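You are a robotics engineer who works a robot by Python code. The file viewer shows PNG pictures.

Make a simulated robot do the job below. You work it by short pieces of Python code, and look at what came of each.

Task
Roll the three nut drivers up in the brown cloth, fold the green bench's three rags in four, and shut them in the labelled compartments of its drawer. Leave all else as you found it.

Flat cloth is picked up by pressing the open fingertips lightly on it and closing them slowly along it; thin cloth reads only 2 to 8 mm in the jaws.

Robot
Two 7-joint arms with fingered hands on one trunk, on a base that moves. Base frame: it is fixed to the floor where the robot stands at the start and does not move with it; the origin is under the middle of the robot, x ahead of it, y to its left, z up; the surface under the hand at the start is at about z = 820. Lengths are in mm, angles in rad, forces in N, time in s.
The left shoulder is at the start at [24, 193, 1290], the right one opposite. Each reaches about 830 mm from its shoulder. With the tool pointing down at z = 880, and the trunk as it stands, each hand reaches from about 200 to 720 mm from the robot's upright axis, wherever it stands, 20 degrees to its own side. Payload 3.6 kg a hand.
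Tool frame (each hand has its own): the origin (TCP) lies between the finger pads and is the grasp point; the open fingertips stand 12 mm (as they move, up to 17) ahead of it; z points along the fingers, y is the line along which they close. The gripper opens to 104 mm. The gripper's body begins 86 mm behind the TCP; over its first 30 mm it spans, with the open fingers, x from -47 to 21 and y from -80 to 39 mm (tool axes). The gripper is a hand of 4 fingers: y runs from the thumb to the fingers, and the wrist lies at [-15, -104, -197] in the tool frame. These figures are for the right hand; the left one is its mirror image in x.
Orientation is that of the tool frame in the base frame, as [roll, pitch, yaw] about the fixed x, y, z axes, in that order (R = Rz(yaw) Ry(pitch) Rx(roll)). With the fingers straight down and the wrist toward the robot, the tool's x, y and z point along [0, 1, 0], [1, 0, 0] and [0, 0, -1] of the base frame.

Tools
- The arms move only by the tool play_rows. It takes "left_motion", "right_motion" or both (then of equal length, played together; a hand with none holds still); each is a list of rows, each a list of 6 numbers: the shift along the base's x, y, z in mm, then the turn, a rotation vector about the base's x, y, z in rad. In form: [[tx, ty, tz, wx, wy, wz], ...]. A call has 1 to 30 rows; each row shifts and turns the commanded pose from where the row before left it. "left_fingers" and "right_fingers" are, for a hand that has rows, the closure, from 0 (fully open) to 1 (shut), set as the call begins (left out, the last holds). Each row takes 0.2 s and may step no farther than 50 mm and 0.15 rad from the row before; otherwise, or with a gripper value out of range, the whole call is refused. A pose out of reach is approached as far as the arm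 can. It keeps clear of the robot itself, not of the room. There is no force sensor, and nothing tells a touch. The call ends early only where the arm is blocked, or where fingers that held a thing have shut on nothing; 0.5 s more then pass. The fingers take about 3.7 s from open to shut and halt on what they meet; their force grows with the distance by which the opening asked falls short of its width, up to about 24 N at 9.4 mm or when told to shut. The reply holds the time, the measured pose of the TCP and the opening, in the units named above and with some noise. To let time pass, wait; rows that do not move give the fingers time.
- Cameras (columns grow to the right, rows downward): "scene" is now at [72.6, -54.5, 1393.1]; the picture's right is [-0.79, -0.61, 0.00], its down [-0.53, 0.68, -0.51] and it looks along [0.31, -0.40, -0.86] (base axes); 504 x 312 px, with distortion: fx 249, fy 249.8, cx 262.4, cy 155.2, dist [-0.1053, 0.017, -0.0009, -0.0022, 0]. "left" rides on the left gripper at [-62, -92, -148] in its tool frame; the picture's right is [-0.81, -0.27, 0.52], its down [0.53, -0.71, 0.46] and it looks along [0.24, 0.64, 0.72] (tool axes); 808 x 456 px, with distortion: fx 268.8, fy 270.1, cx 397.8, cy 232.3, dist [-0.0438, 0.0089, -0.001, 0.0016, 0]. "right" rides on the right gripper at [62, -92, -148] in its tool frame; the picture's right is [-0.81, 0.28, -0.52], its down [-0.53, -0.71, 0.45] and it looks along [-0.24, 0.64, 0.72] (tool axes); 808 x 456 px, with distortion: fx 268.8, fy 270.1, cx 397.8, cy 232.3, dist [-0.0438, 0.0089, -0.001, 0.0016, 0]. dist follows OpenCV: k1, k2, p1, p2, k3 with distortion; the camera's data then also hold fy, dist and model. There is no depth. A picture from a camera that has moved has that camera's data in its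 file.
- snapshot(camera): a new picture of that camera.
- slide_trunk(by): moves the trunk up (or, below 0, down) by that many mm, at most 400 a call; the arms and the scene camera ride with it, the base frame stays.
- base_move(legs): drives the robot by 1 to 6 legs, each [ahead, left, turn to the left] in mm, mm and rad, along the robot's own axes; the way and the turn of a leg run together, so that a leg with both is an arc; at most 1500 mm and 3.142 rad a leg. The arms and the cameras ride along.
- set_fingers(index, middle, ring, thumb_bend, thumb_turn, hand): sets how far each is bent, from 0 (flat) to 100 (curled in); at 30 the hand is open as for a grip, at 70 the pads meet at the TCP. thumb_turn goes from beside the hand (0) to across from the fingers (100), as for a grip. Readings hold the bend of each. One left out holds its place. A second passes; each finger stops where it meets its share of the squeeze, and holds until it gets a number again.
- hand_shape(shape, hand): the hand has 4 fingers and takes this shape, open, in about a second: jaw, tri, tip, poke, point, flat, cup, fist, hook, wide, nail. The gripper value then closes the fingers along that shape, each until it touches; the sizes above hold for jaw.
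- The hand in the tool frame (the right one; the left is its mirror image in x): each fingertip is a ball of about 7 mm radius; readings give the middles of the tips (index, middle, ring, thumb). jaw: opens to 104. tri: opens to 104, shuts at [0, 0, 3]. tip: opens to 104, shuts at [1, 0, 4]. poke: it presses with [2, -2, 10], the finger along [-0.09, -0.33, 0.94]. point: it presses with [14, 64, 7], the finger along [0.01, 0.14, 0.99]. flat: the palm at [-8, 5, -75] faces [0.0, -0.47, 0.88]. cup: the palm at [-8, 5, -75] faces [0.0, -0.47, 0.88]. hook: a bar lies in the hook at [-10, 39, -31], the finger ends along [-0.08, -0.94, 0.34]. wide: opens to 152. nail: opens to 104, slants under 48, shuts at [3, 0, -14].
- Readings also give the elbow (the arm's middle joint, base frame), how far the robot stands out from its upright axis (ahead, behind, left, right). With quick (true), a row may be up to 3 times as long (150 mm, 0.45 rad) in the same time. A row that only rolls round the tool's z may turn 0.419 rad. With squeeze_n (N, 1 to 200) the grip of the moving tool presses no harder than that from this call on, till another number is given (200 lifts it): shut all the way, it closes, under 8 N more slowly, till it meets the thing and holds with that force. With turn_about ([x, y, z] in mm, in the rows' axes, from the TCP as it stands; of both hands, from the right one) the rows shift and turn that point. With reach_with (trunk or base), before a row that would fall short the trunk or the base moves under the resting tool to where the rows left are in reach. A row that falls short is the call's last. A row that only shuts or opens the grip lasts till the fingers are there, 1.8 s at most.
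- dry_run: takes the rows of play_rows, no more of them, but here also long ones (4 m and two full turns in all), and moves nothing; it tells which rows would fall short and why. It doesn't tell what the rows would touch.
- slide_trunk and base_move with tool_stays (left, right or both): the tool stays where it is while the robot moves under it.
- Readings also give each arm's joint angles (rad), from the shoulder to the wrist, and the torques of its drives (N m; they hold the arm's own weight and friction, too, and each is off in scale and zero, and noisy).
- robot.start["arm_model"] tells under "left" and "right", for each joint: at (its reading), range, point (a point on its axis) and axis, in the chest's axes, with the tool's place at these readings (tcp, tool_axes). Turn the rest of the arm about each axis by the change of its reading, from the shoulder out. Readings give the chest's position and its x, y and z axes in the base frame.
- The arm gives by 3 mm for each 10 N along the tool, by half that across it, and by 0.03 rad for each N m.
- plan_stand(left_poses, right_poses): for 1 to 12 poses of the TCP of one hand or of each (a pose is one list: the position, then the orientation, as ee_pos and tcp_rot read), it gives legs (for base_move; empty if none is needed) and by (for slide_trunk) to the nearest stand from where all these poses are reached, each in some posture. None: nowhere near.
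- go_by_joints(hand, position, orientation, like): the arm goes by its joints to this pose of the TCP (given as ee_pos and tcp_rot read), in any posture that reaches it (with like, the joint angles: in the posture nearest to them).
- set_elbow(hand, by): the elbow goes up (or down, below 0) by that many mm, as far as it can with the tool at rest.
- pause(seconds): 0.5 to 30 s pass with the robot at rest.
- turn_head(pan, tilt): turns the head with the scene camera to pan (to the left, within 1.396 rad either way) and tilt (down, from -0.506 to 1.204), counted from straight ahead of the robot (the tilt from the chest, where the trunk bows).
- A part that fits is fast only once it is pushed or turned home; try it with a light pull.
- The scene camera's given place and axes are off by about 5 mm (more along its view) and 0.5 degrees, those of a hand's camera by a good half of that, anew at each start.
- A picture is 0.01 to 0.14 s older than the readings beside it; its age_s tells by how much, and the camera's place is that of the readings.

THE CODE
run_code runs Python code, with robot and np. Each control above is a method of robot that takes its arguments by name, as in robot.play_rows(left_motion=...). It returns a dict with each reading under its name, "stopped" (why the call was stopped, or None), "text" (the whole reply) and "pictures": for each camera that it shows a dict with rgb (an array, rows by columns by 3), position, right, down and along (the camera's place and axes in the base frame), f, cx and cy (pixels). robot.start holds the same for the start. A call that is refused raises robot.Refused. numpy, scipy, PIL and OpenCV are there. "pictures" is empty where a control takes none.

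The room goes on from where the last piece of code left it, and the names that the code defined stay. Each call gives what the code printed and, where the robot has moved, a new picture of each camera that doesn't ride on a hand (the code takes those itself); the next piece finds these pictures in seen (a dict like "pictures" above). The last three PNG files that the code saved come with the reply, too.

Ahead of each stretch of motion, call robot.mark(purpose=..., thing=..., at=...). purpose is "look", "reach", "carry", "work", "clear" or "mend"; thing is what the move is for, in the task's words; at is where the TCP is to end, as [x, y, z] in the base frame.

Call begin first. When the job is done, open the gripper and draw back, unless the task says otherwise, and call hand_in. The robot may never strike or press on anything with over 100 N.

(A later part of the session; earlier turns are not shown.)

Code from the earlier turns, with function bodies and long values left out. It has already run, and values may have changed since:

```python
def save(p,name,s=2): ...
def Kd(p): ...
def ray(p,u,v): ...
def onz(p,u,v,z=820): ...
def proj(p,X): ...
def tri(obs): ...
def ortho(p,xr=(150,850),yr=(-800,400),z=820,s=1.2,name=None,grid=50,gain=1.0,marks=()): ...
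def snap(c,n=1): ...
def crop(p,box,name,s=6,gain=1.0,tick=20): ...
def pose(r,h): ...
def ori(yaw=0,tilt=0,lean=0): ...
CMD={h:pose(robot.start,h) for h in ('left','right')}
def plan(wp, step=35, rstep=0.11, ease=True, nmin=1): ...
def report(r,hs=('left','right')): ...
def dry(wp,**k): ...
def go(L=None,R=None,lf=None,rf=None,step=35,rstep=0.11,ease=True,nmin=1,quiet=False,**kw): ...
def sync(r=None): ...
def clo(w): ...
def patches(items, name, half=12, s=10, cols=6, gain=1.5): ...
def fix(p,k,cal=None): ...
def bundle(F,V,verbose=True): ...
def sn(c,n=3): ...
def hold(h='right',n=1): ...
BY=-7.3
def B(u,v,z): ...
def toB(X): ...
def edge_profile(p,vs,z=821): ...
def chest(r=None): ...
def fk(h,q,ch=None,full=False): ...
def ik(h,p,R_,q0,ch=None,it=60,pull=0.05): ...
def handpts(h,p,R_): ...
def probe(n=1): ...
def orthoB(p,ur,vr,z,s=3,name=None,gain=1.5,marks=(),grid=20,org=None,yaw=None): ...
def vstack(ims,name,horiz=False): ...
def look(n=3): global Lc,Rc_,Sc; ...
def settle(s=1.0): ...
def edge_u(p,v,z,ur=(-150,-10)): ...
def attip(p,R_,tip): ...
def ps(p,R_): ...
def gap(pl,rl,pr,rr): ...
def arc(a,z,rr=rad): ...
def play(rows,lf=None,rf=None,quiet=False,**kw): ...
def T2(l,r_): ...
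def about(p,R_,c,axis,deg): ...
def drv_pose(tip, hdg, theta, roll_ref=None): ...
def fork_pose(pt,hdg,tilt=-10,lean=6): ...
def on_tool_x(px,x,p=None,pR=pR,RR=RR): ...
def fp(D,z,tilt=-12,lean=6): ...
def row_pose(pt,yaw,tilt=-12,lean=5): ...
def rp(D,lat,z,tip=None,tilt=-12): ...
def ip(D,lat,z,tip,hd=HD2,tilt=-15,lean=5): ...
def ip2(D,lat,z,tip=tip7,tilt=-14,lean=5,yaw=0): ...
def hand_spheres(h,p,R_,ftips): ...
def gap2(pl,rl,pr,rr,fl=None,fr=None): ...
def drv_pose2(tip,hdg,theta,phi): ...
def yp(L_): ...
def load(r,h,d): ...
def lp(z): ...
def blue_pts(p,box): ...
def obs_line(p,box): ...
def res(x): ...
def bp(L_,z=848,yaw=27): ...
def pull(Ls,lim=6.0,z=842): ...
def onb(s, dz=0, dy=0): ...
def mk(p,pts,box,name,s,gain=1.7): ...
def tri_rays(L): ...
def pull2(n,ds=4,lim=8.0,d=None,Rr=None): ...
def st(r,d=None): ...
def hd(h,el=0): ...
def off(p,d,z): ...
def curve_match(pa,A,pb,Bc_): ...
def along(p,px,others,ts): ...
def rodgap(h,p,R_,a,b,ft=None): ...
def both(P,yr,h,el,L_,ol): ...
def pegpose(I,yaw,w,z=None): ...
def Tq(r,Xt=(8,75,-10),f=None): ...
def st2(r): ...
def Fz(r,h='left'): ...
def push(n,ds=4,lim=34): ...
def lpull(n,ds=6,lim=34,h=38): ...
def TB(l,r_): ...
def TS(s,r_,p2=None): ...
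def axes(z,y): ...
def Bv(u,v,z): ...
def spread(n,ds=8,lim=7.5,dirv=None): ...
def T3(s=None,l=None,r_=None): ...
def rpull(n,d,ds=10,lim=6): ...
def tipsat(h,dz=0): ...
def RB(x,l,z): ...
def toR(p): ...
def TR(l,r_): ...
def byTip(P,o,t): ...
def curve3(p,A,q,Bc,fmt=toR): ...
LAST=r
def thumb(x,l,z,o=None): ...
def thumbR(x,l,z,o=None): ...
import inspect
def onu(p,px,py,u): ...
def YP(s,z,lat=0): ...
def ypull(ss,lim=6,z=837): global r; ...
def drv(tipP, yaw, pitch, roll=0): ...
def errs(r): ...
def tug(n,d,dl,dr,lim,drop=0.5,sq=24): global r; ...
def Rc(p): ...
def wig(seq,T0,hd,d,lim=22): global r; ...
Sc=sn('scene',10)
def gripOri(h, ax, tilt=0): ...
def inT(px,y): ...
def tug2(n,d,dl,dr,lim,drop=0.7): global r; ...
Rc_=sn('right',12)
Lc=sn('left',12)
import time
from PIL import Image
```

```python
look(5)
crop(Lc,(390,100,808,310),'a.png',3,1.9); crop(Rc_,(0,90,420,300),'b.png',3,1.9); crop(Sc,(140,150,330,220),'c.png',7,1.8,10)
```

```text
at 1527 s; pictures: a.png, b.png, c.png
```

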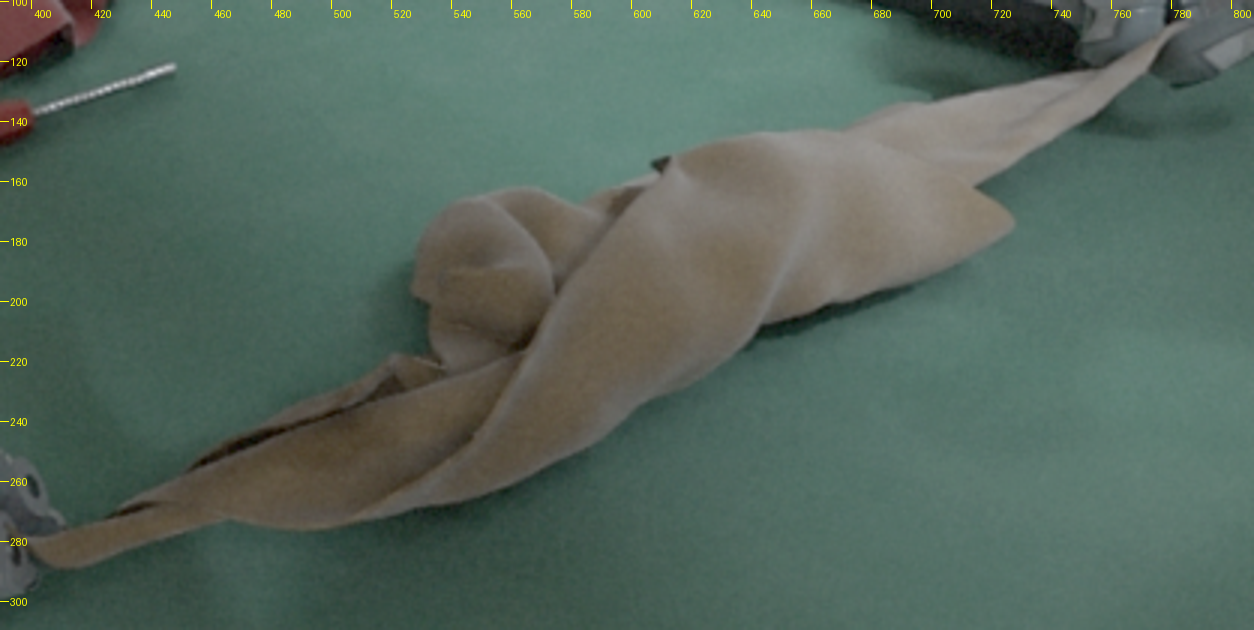

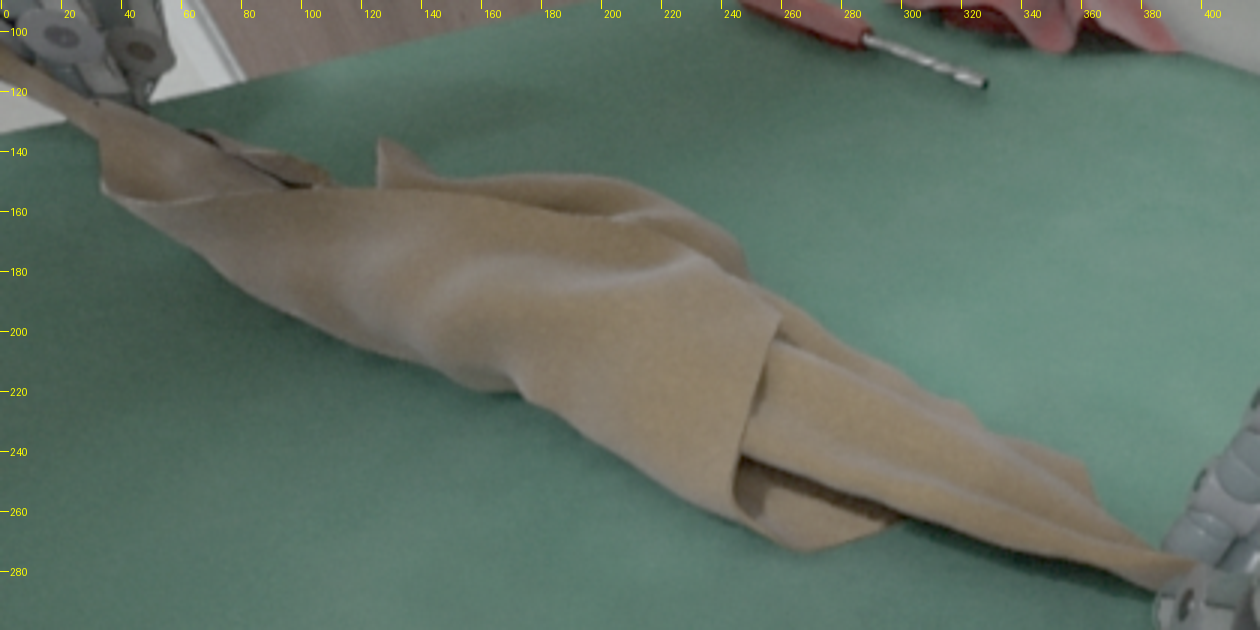

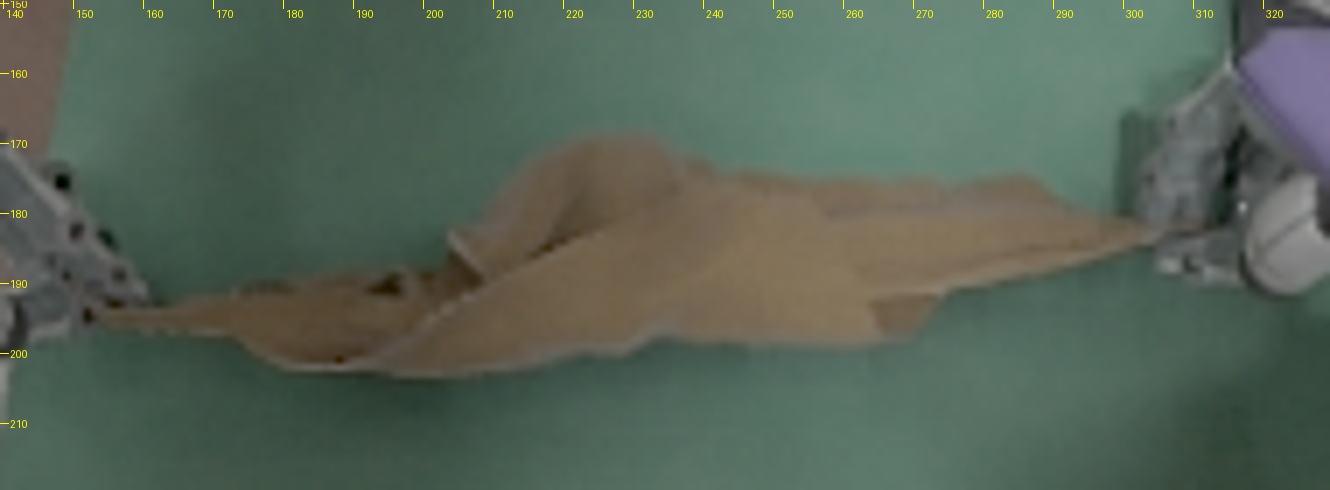

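```python
look(8)
crop(Lc,(560,125,680,205),'a.png',10,2.0,10); crop(Rc_,(170,135,300,225),'b.png',9,2.0,10); crop(Sc,(205,160,275,205),'c.png',16,1.8,5)
for z in (830,840,850,860,870):
    X=onz(Lc,607,153,z); print(z,toB(X).round(),proj(Sc,X).round(1),proj(Rc_,X).round(1))
print(toB(Lc['position']).round(),toB(Rc_['position']).round(),toB(Sc['position']).round())
```

```text
830 [ -5. -42. 830.] [256.3 169.2] [295.6 197.7]
840 [-16. -26. 840.] [250.3 171.3] [273.  188.4]
850 [-27. -10. 850.] [244.  173.4] [248.1 178.1]
860 [-37.   6. 860.] [237.4 175.7] [220.8 166.8]
870 [-48.  21. 870.] [230.5 178. ] [190.6 154.3]
[-179.  216.  994.] [-179. -174.  993.] [-329.  -41. 1397.]
at 1527 s; pictures: a.png, b.png, c.png
```

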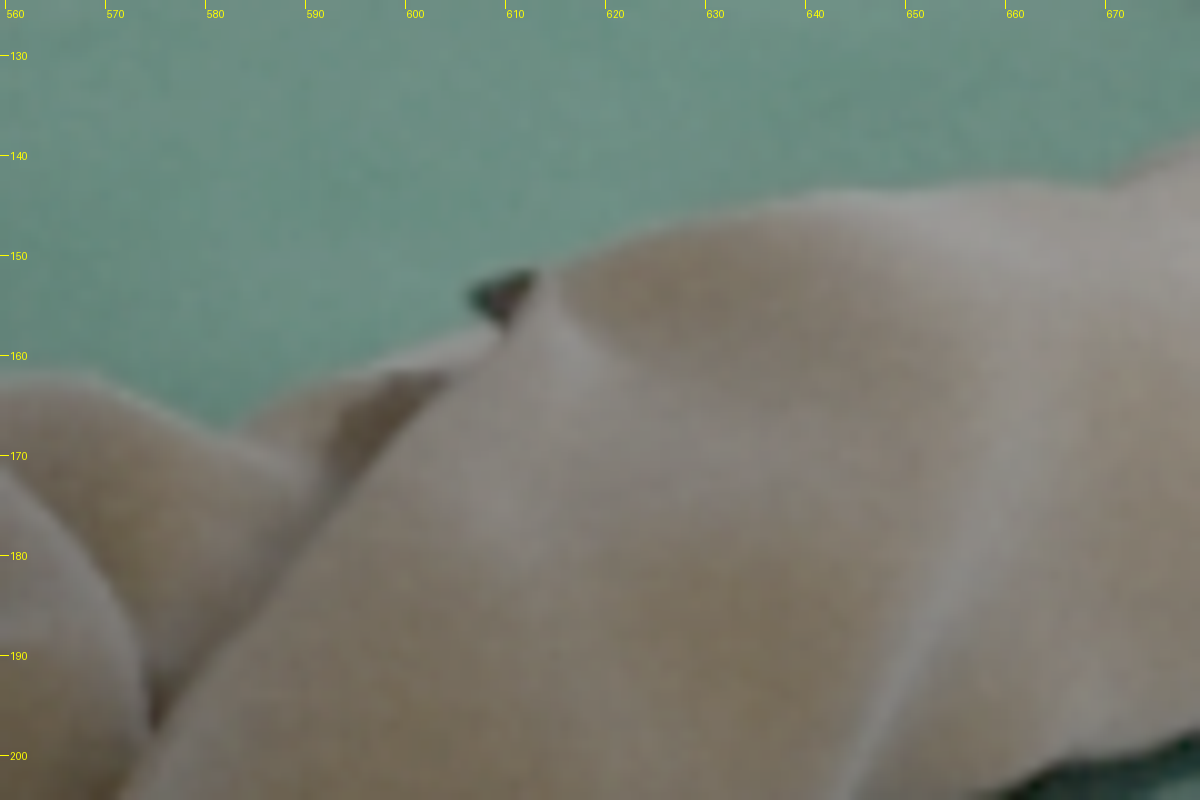

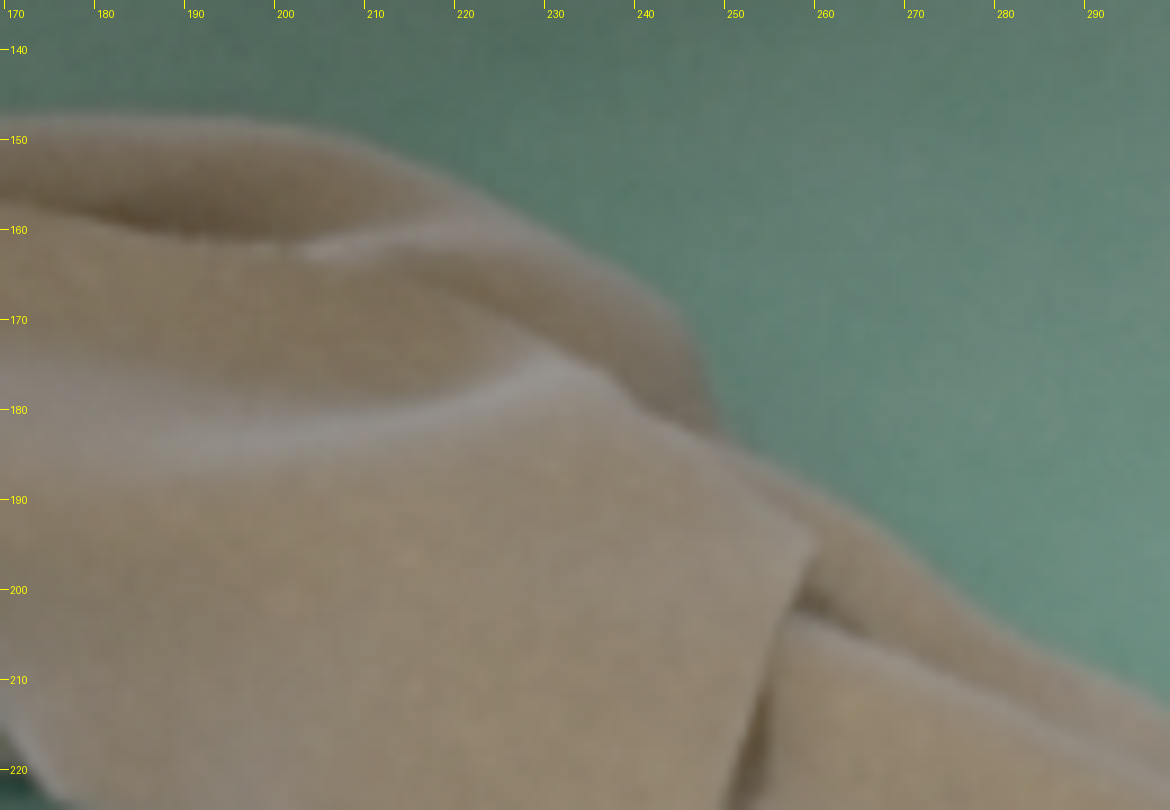

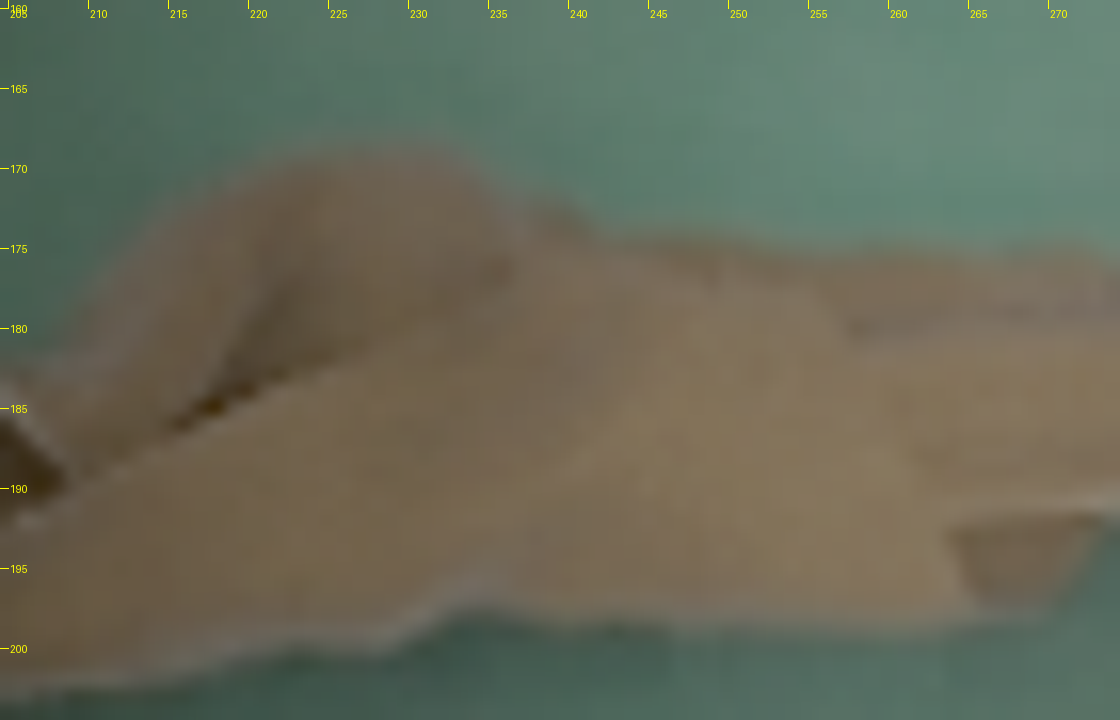

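```python
robot.mark(purpose='clear',thing='brown cloth',at=B(-62,215,880).tolist())
r=go(L=[(B(-62,203,838),ori(BY-5,-8,-18))],step=8,quiet=True)
r=play(hold('left',2),lf=clo(40),quiet=True)
wp=[(B(-60,215,880),ori(BY-15,-6,-15)),(B(-45,130,935),ori(BY-55,-3,-5)),(B(-35,20,935),ori(BY-90,0,0))]
d_=dry({'left':wp}); print(gap2(*wp[-1],*CMD['right']))
if 'every row' in d_['text']:
    robot.mark(purpose='reach',thing='brown cloth',at=B(-48,-10,867).tolist())
    r=go(L=wp,lf=clo(56),squeeze_n=7)
look(5)
crop(Lc,(200,100,650,456),'a.png',3,1.9); crop(Rc_,(0,90,420,300),'b.png',3,1.9); crop(Sc,(140,130,330,220),'c.png',7,1.8,10)
```

```text
dry 16 every row is in reach
left fingertips at the last pose, as now bent (base frame): [[446.0, -14.0, 932.0], [463.0, -16.0, 932.0], [479.0, -18.0, 935.0], [459.0, 40.0, 933.0]]
(np.float64(147.1), 6, 2)
left pos [455.5  12.2 935.5] err [-0.2  0.5  0.5] rerr [0.  0.2 0. ] w 54.9 bend [49.0, 48.0, 49.0, 50.0, 100.0] elbow [322.0, 351.0, 1167.0]
["left joints allow a turn about the tool's z of: [2.618, -3.142]"]
at 1533 s; pictures: scene, a.png, b.png, c.png
```

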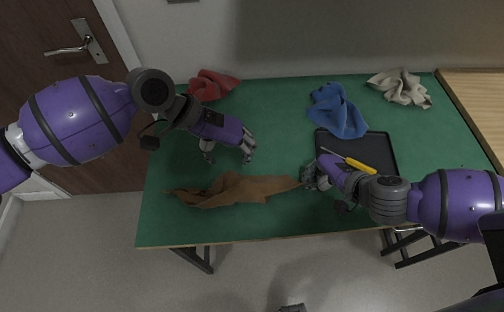

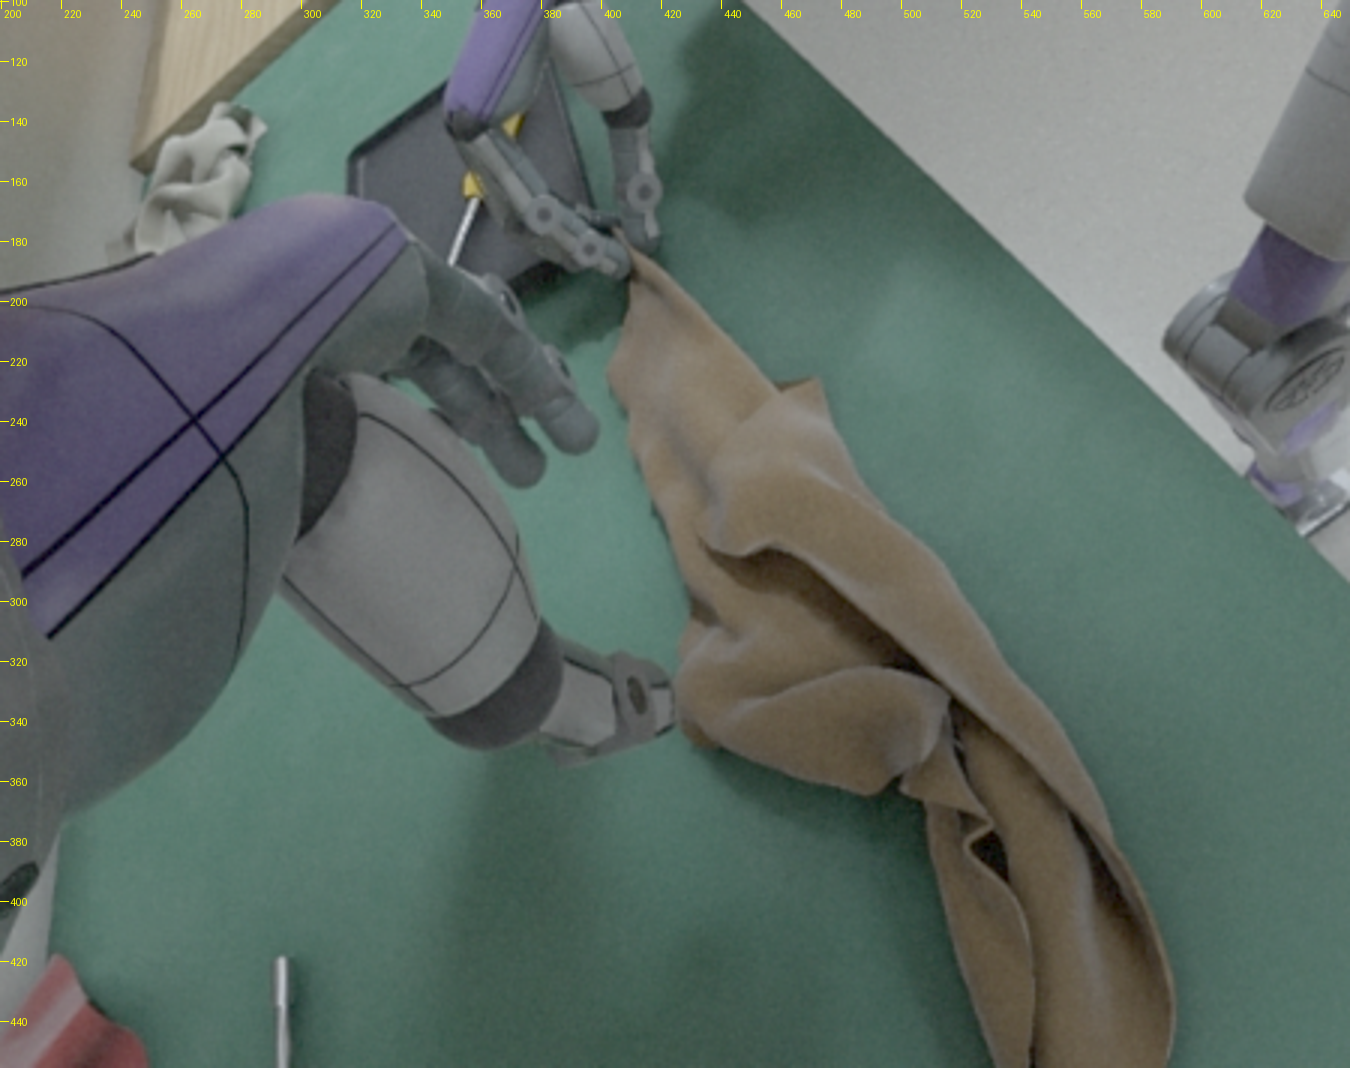

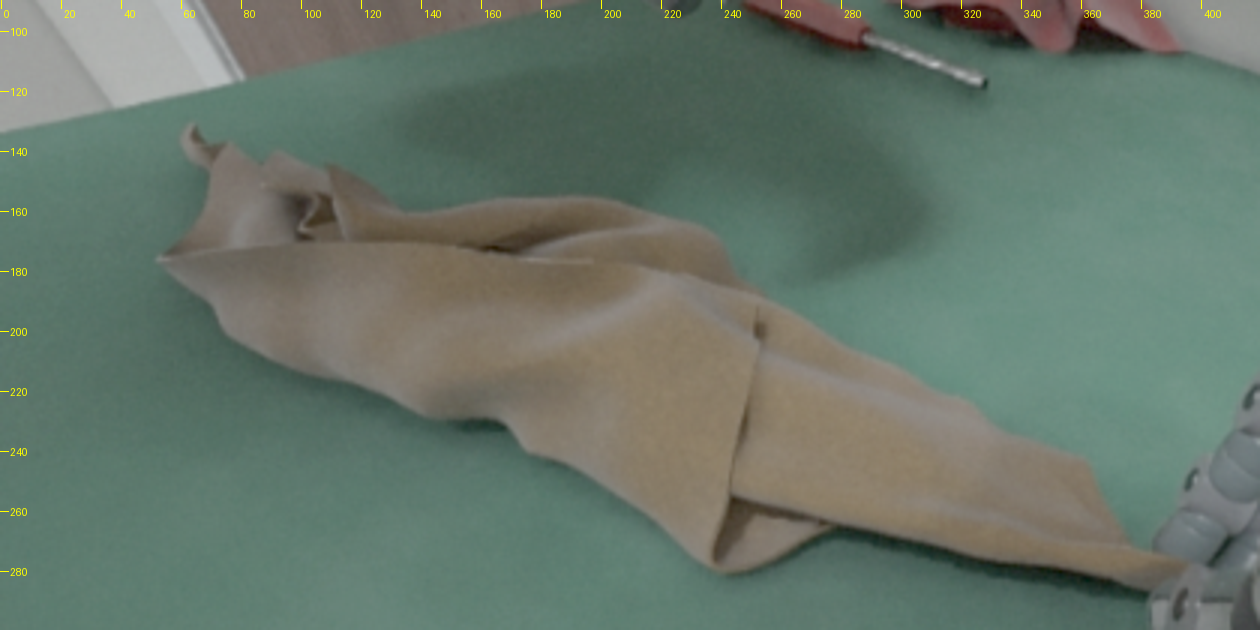

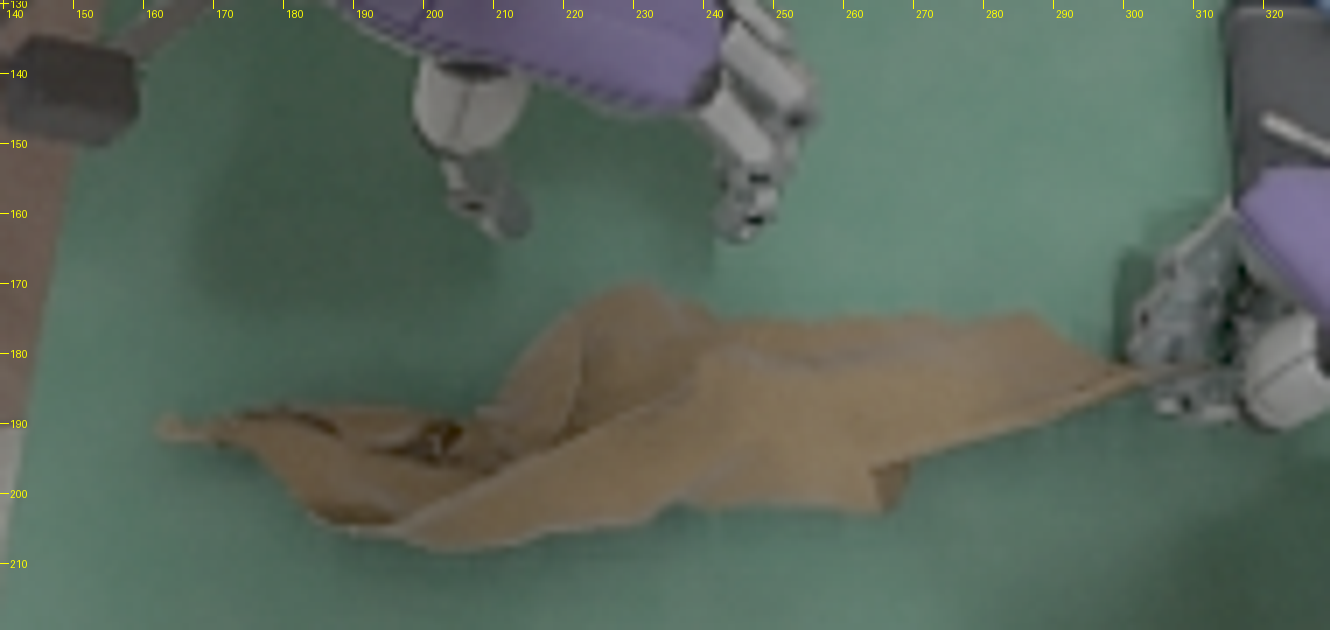

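```python
print(T3((241,177),(432,278),(252,189)))
print(T3(None,(432,278),(252,189)))
Ledge=[(432,278),(440,284),(448,285),(458,282),(470,290),(485,305),(500,318),(520,337)]
Rl=[(252,189),(240,185),(225,180),(212,177),(195,176),(170,175),(150,171),(120,170),(90,171),(55,175)]
o=curve3(Lc,Ledge[1:],Rc_,Rl,fmt=toB)
Redge=[(438,258),(442,248),(450,240),(460,232),(472,227)]
Rr=[(252,189),(252,205),(248,225),(244,245),(241,260),(237,278)]
o=curve3(Lc,Redge,Rc_,Rr,fmt=toB)
crop(Lc,(400,210,540,370),'a.png',7,2.0,10); crop(Rc_,(170,150,300,285),'b.png',8,2.0,10)
```

```text
(array([-36., -13., 848.]), array([10.5,  6.3,  7.3]), 93)
(array([-37., -20., 847.]), array([2.5, 2.5]), 97)
(440, 284) [(array([-47.,  -4., 857.]), array([222., 179.])), (array([-47.,  -3., 857.]), array([221., 179.]))]
(448, 285) [(array([-54.,   3., 860.]), array([206., 177.]))]
(458, 282) [(array([-64.,   7., 865.]), array([188., 176.]))]
(470, 290) [(array([-70.,  19., 864.]), array([168., 175.]))]
(485, 305) [(array([-75.,  36., 863.]), array([144., 171.]))]
(500, 318) [(array([-81.,  50., 861.]), array([124., 170.])), (array([-81.,  50., 861.]), array([123., 170.]))]
(520, 337) [(array([-86.,  67., 857.]), array([100., 171.]))]
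(438, 258) [(array([-54., -36., 846.]), array([251., 210.]))]
(442, 248) [(array([-63., -43., 848.]), array([250., 217.]))]
(450, 240) [(array([-74., -49., 844.]), array([247., 232.]))]
(460, 232) [(array([-87., -56., 837.]), array([242., 254.]))]
(472, 227) [(array([-100.,  -60.,  827.]), array([237., 277.]))]
at 1533 s; pictures: a.png, b.png
```

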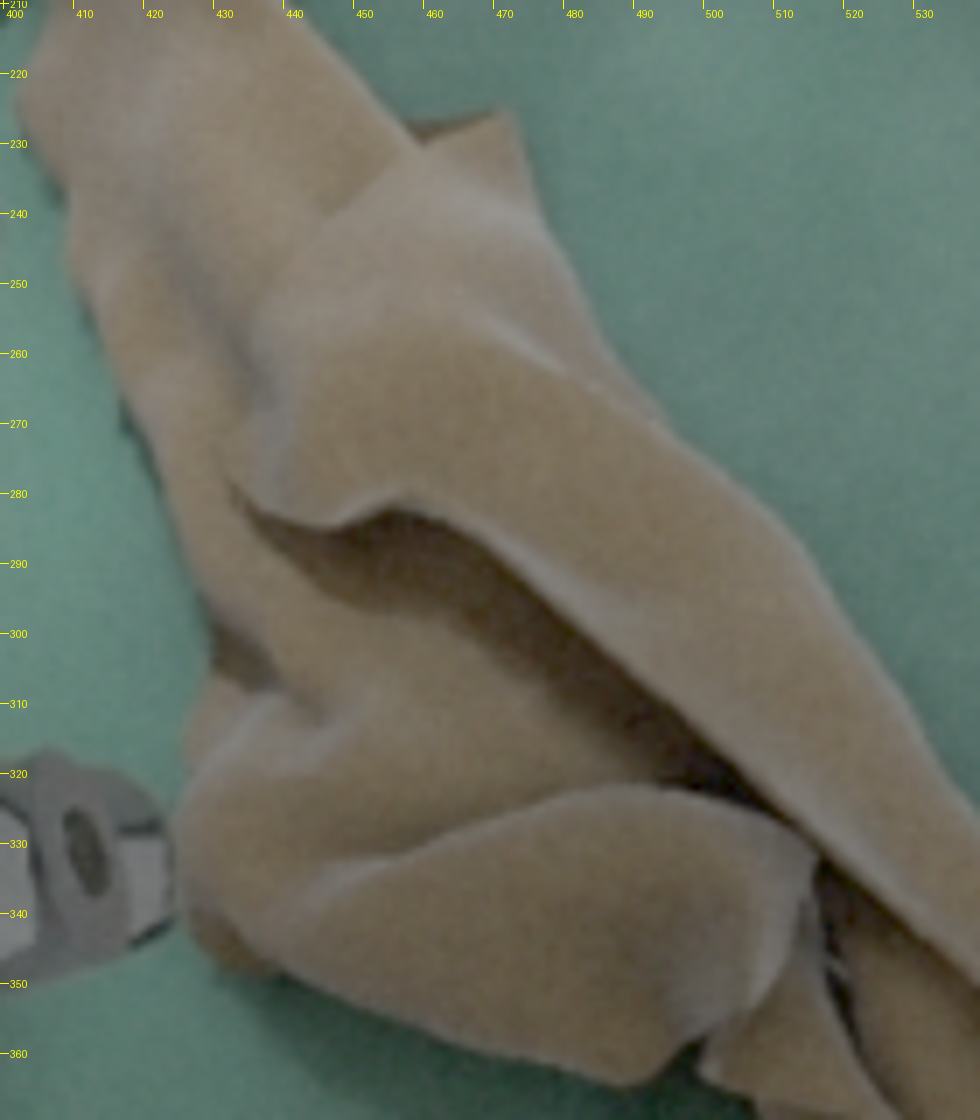

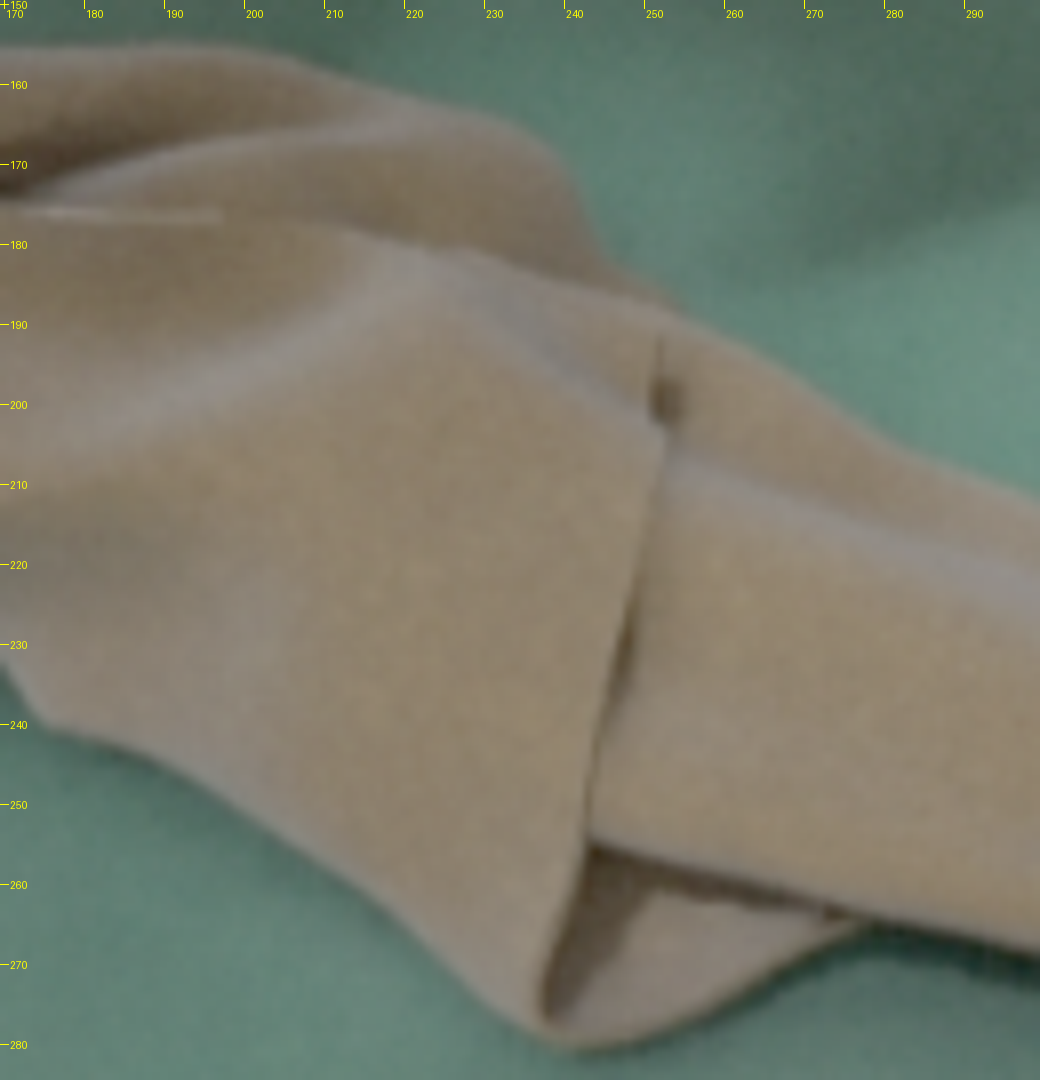

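```python
print(np.round(LAST['left_fingertips'],1))
wp=[(B(-50,-8,895),ori(BY-90,0,0)),(B(-54,-14,858),ori(BY-90,0,0))]
d_=dry({'left':wp}); print(gap2(*wp[-1],*CMD['right']))
if 'every row' in d_['text']:
    r=go(L=wp,step=18)
    r=play(hold('left',3),lf=clo(18),squeeze_n=7)
look(5)
crop(Lc,(300,170,600,400),'a.png',4,1.9); crop(Rc_,(120,90,340,290),'b.png',5,1.9); crop(Sc,(180,140,300,220),'c.png',9,1.8,10)
```

```text
[[ -5.7  34.9   3.8]
 [ 11.2  34.6   3.7]
 [ 27.2  35.9   0.5]
 [  0.1 -36.2   2.5]]
dry 3 every row is in reach
left fingertips at the last pose, as now bent (base frame): [[422.0, -53.0, 855.0], [439.0, -55.0, 855.0], [455.0, -57.0, 858.0], [437.0, 17.0, 856.0]]
(np.float64(87.3), 6, 1)
left pos [431.6 -19.  858.5] err [-1.   0.6  0.5] rerr [0.  0.2 0.1] w 54.9 bend [49.0, 48.0, 49.0, 50.0, 100.0] elbow [317.0, 323.0, 1129.0]
["left joints allow a turn about the tool's z of: [2.618, -2.793]"]
left pos [431.6 -18.9 858.8] err [-1.   0.7  0.8] rerr [0.  0.2 0.1] w 17.9 bend [67.0, 64.0, 66.0, 65.0, 100.0] elbow [317.0, 323.0, 1129.0]
["left joints allow a turn about the tool's z of: [2.618, -2.793]"]
at 1537 s; pictures: scene, a.png, b.png, c.png
```

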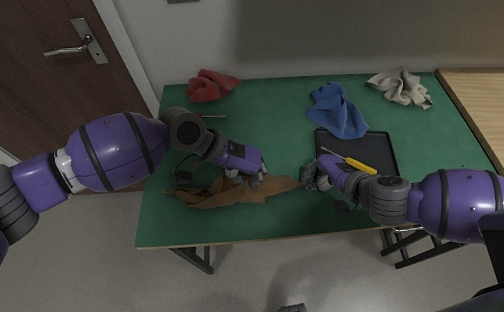

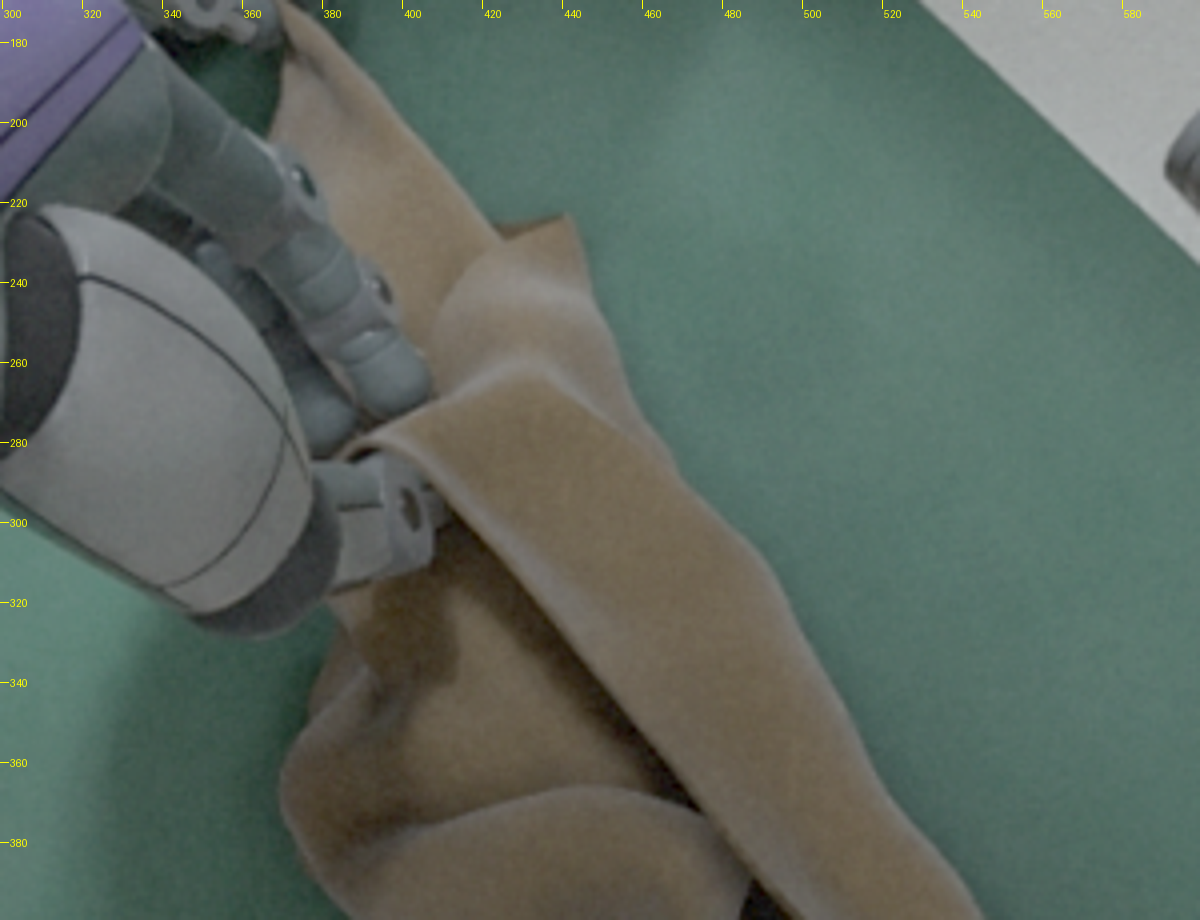

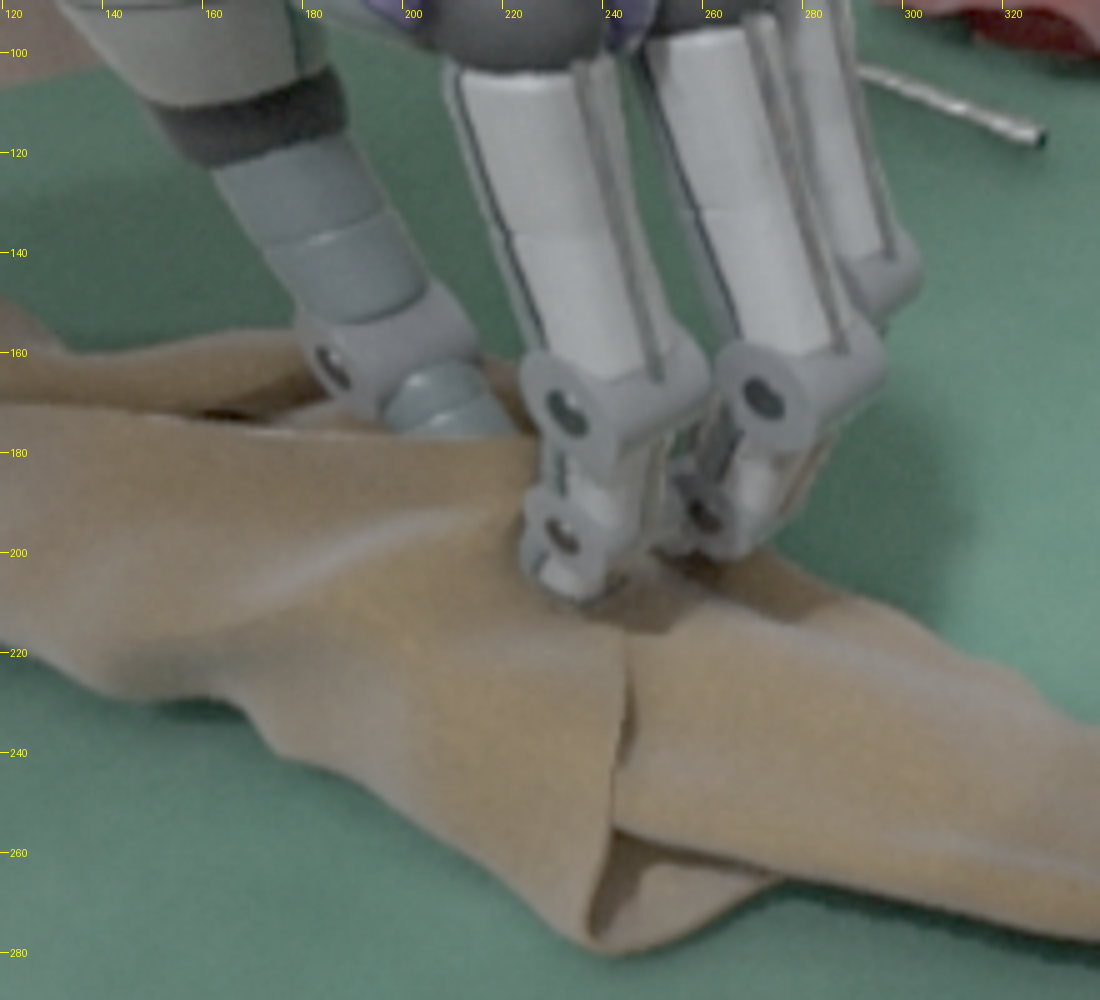

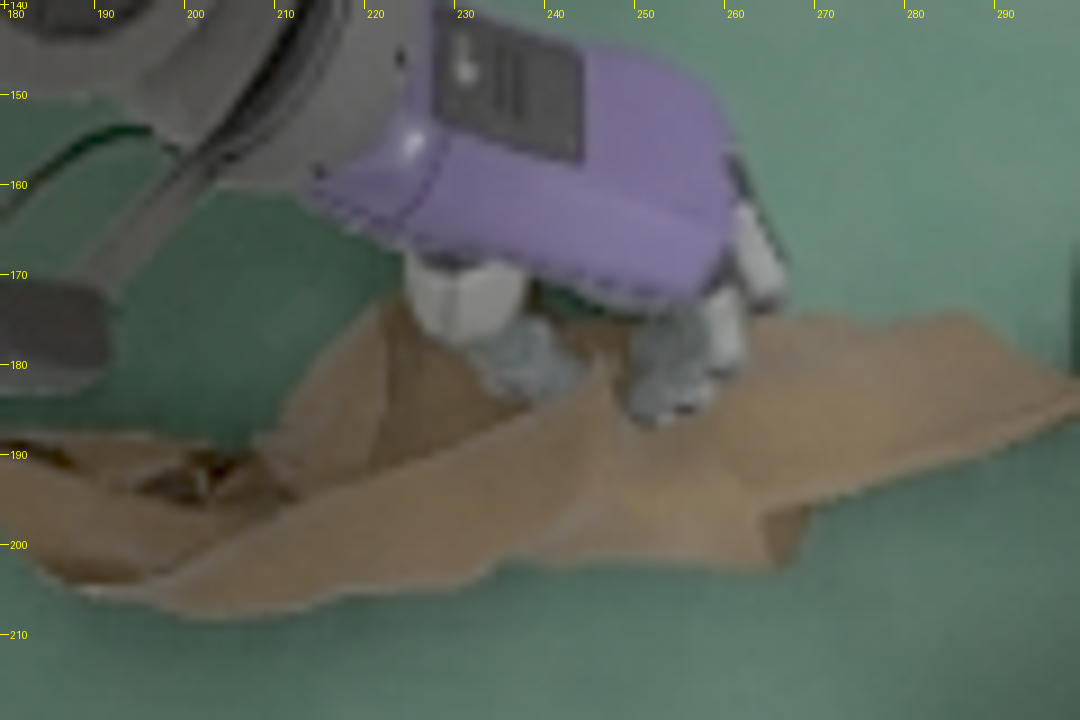

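```python
r=play(hold('left',3),lf=1.0,squeeze_n=18)
robot.mark(purpose='work',thing='brown cloth',at=B(-85,10,925).tolist())
wp=[(B(-60,-12,880),ori(BY-90,0,0)),(B(-85,10,925),ori(BY-75,0,0))]
d_=dry({'left':wp})
if 'every row' in d_['text']:
    r=go(L=wp,step=15)
look(5)
crop(Lc,(300,130,700,456),'a.png',3,1.9); crop(Rc_,(0,30,420,300),'b.png',3,1.9); crop(Sc,(140,130,330,230),'c.png',7,1.8,10)
```

```text
left pos [431.6 -18.9 858.8] err [-1.   0.7  0.8] rerr [0.  0.2 0.1] w 6.2 bend [68.0, 70.0, 70.0, 69.0, 100.0] elbow [317.0, 323.0, 1129.0]
["left joints allow a turn about the tool's z of: [2.618, -2.793]"]
dry 4 every row is in reach
left fingertips at the last pose, as now bent (base frame): [[399.0, -2.0, 922.0], [416.0, 4.0, 924.0], [432.0, 8.0, 926.0], [403.0, 11.0, 926.0]]
left pos [404.6   8.6 925.5] err [-0.3  0.5  0.5] rerr [0.1 0.3 0.3] w 5.0 bend [68.0, 71.0, 71.0, 69.0, 100.0] elbow [295.0, 379.0, 1156.0]
["left joints allow a turn about the tool's z of: [3.142, -1.745]"]
at 1541 s; pictures: scene, a.png, b.png, c.png
```

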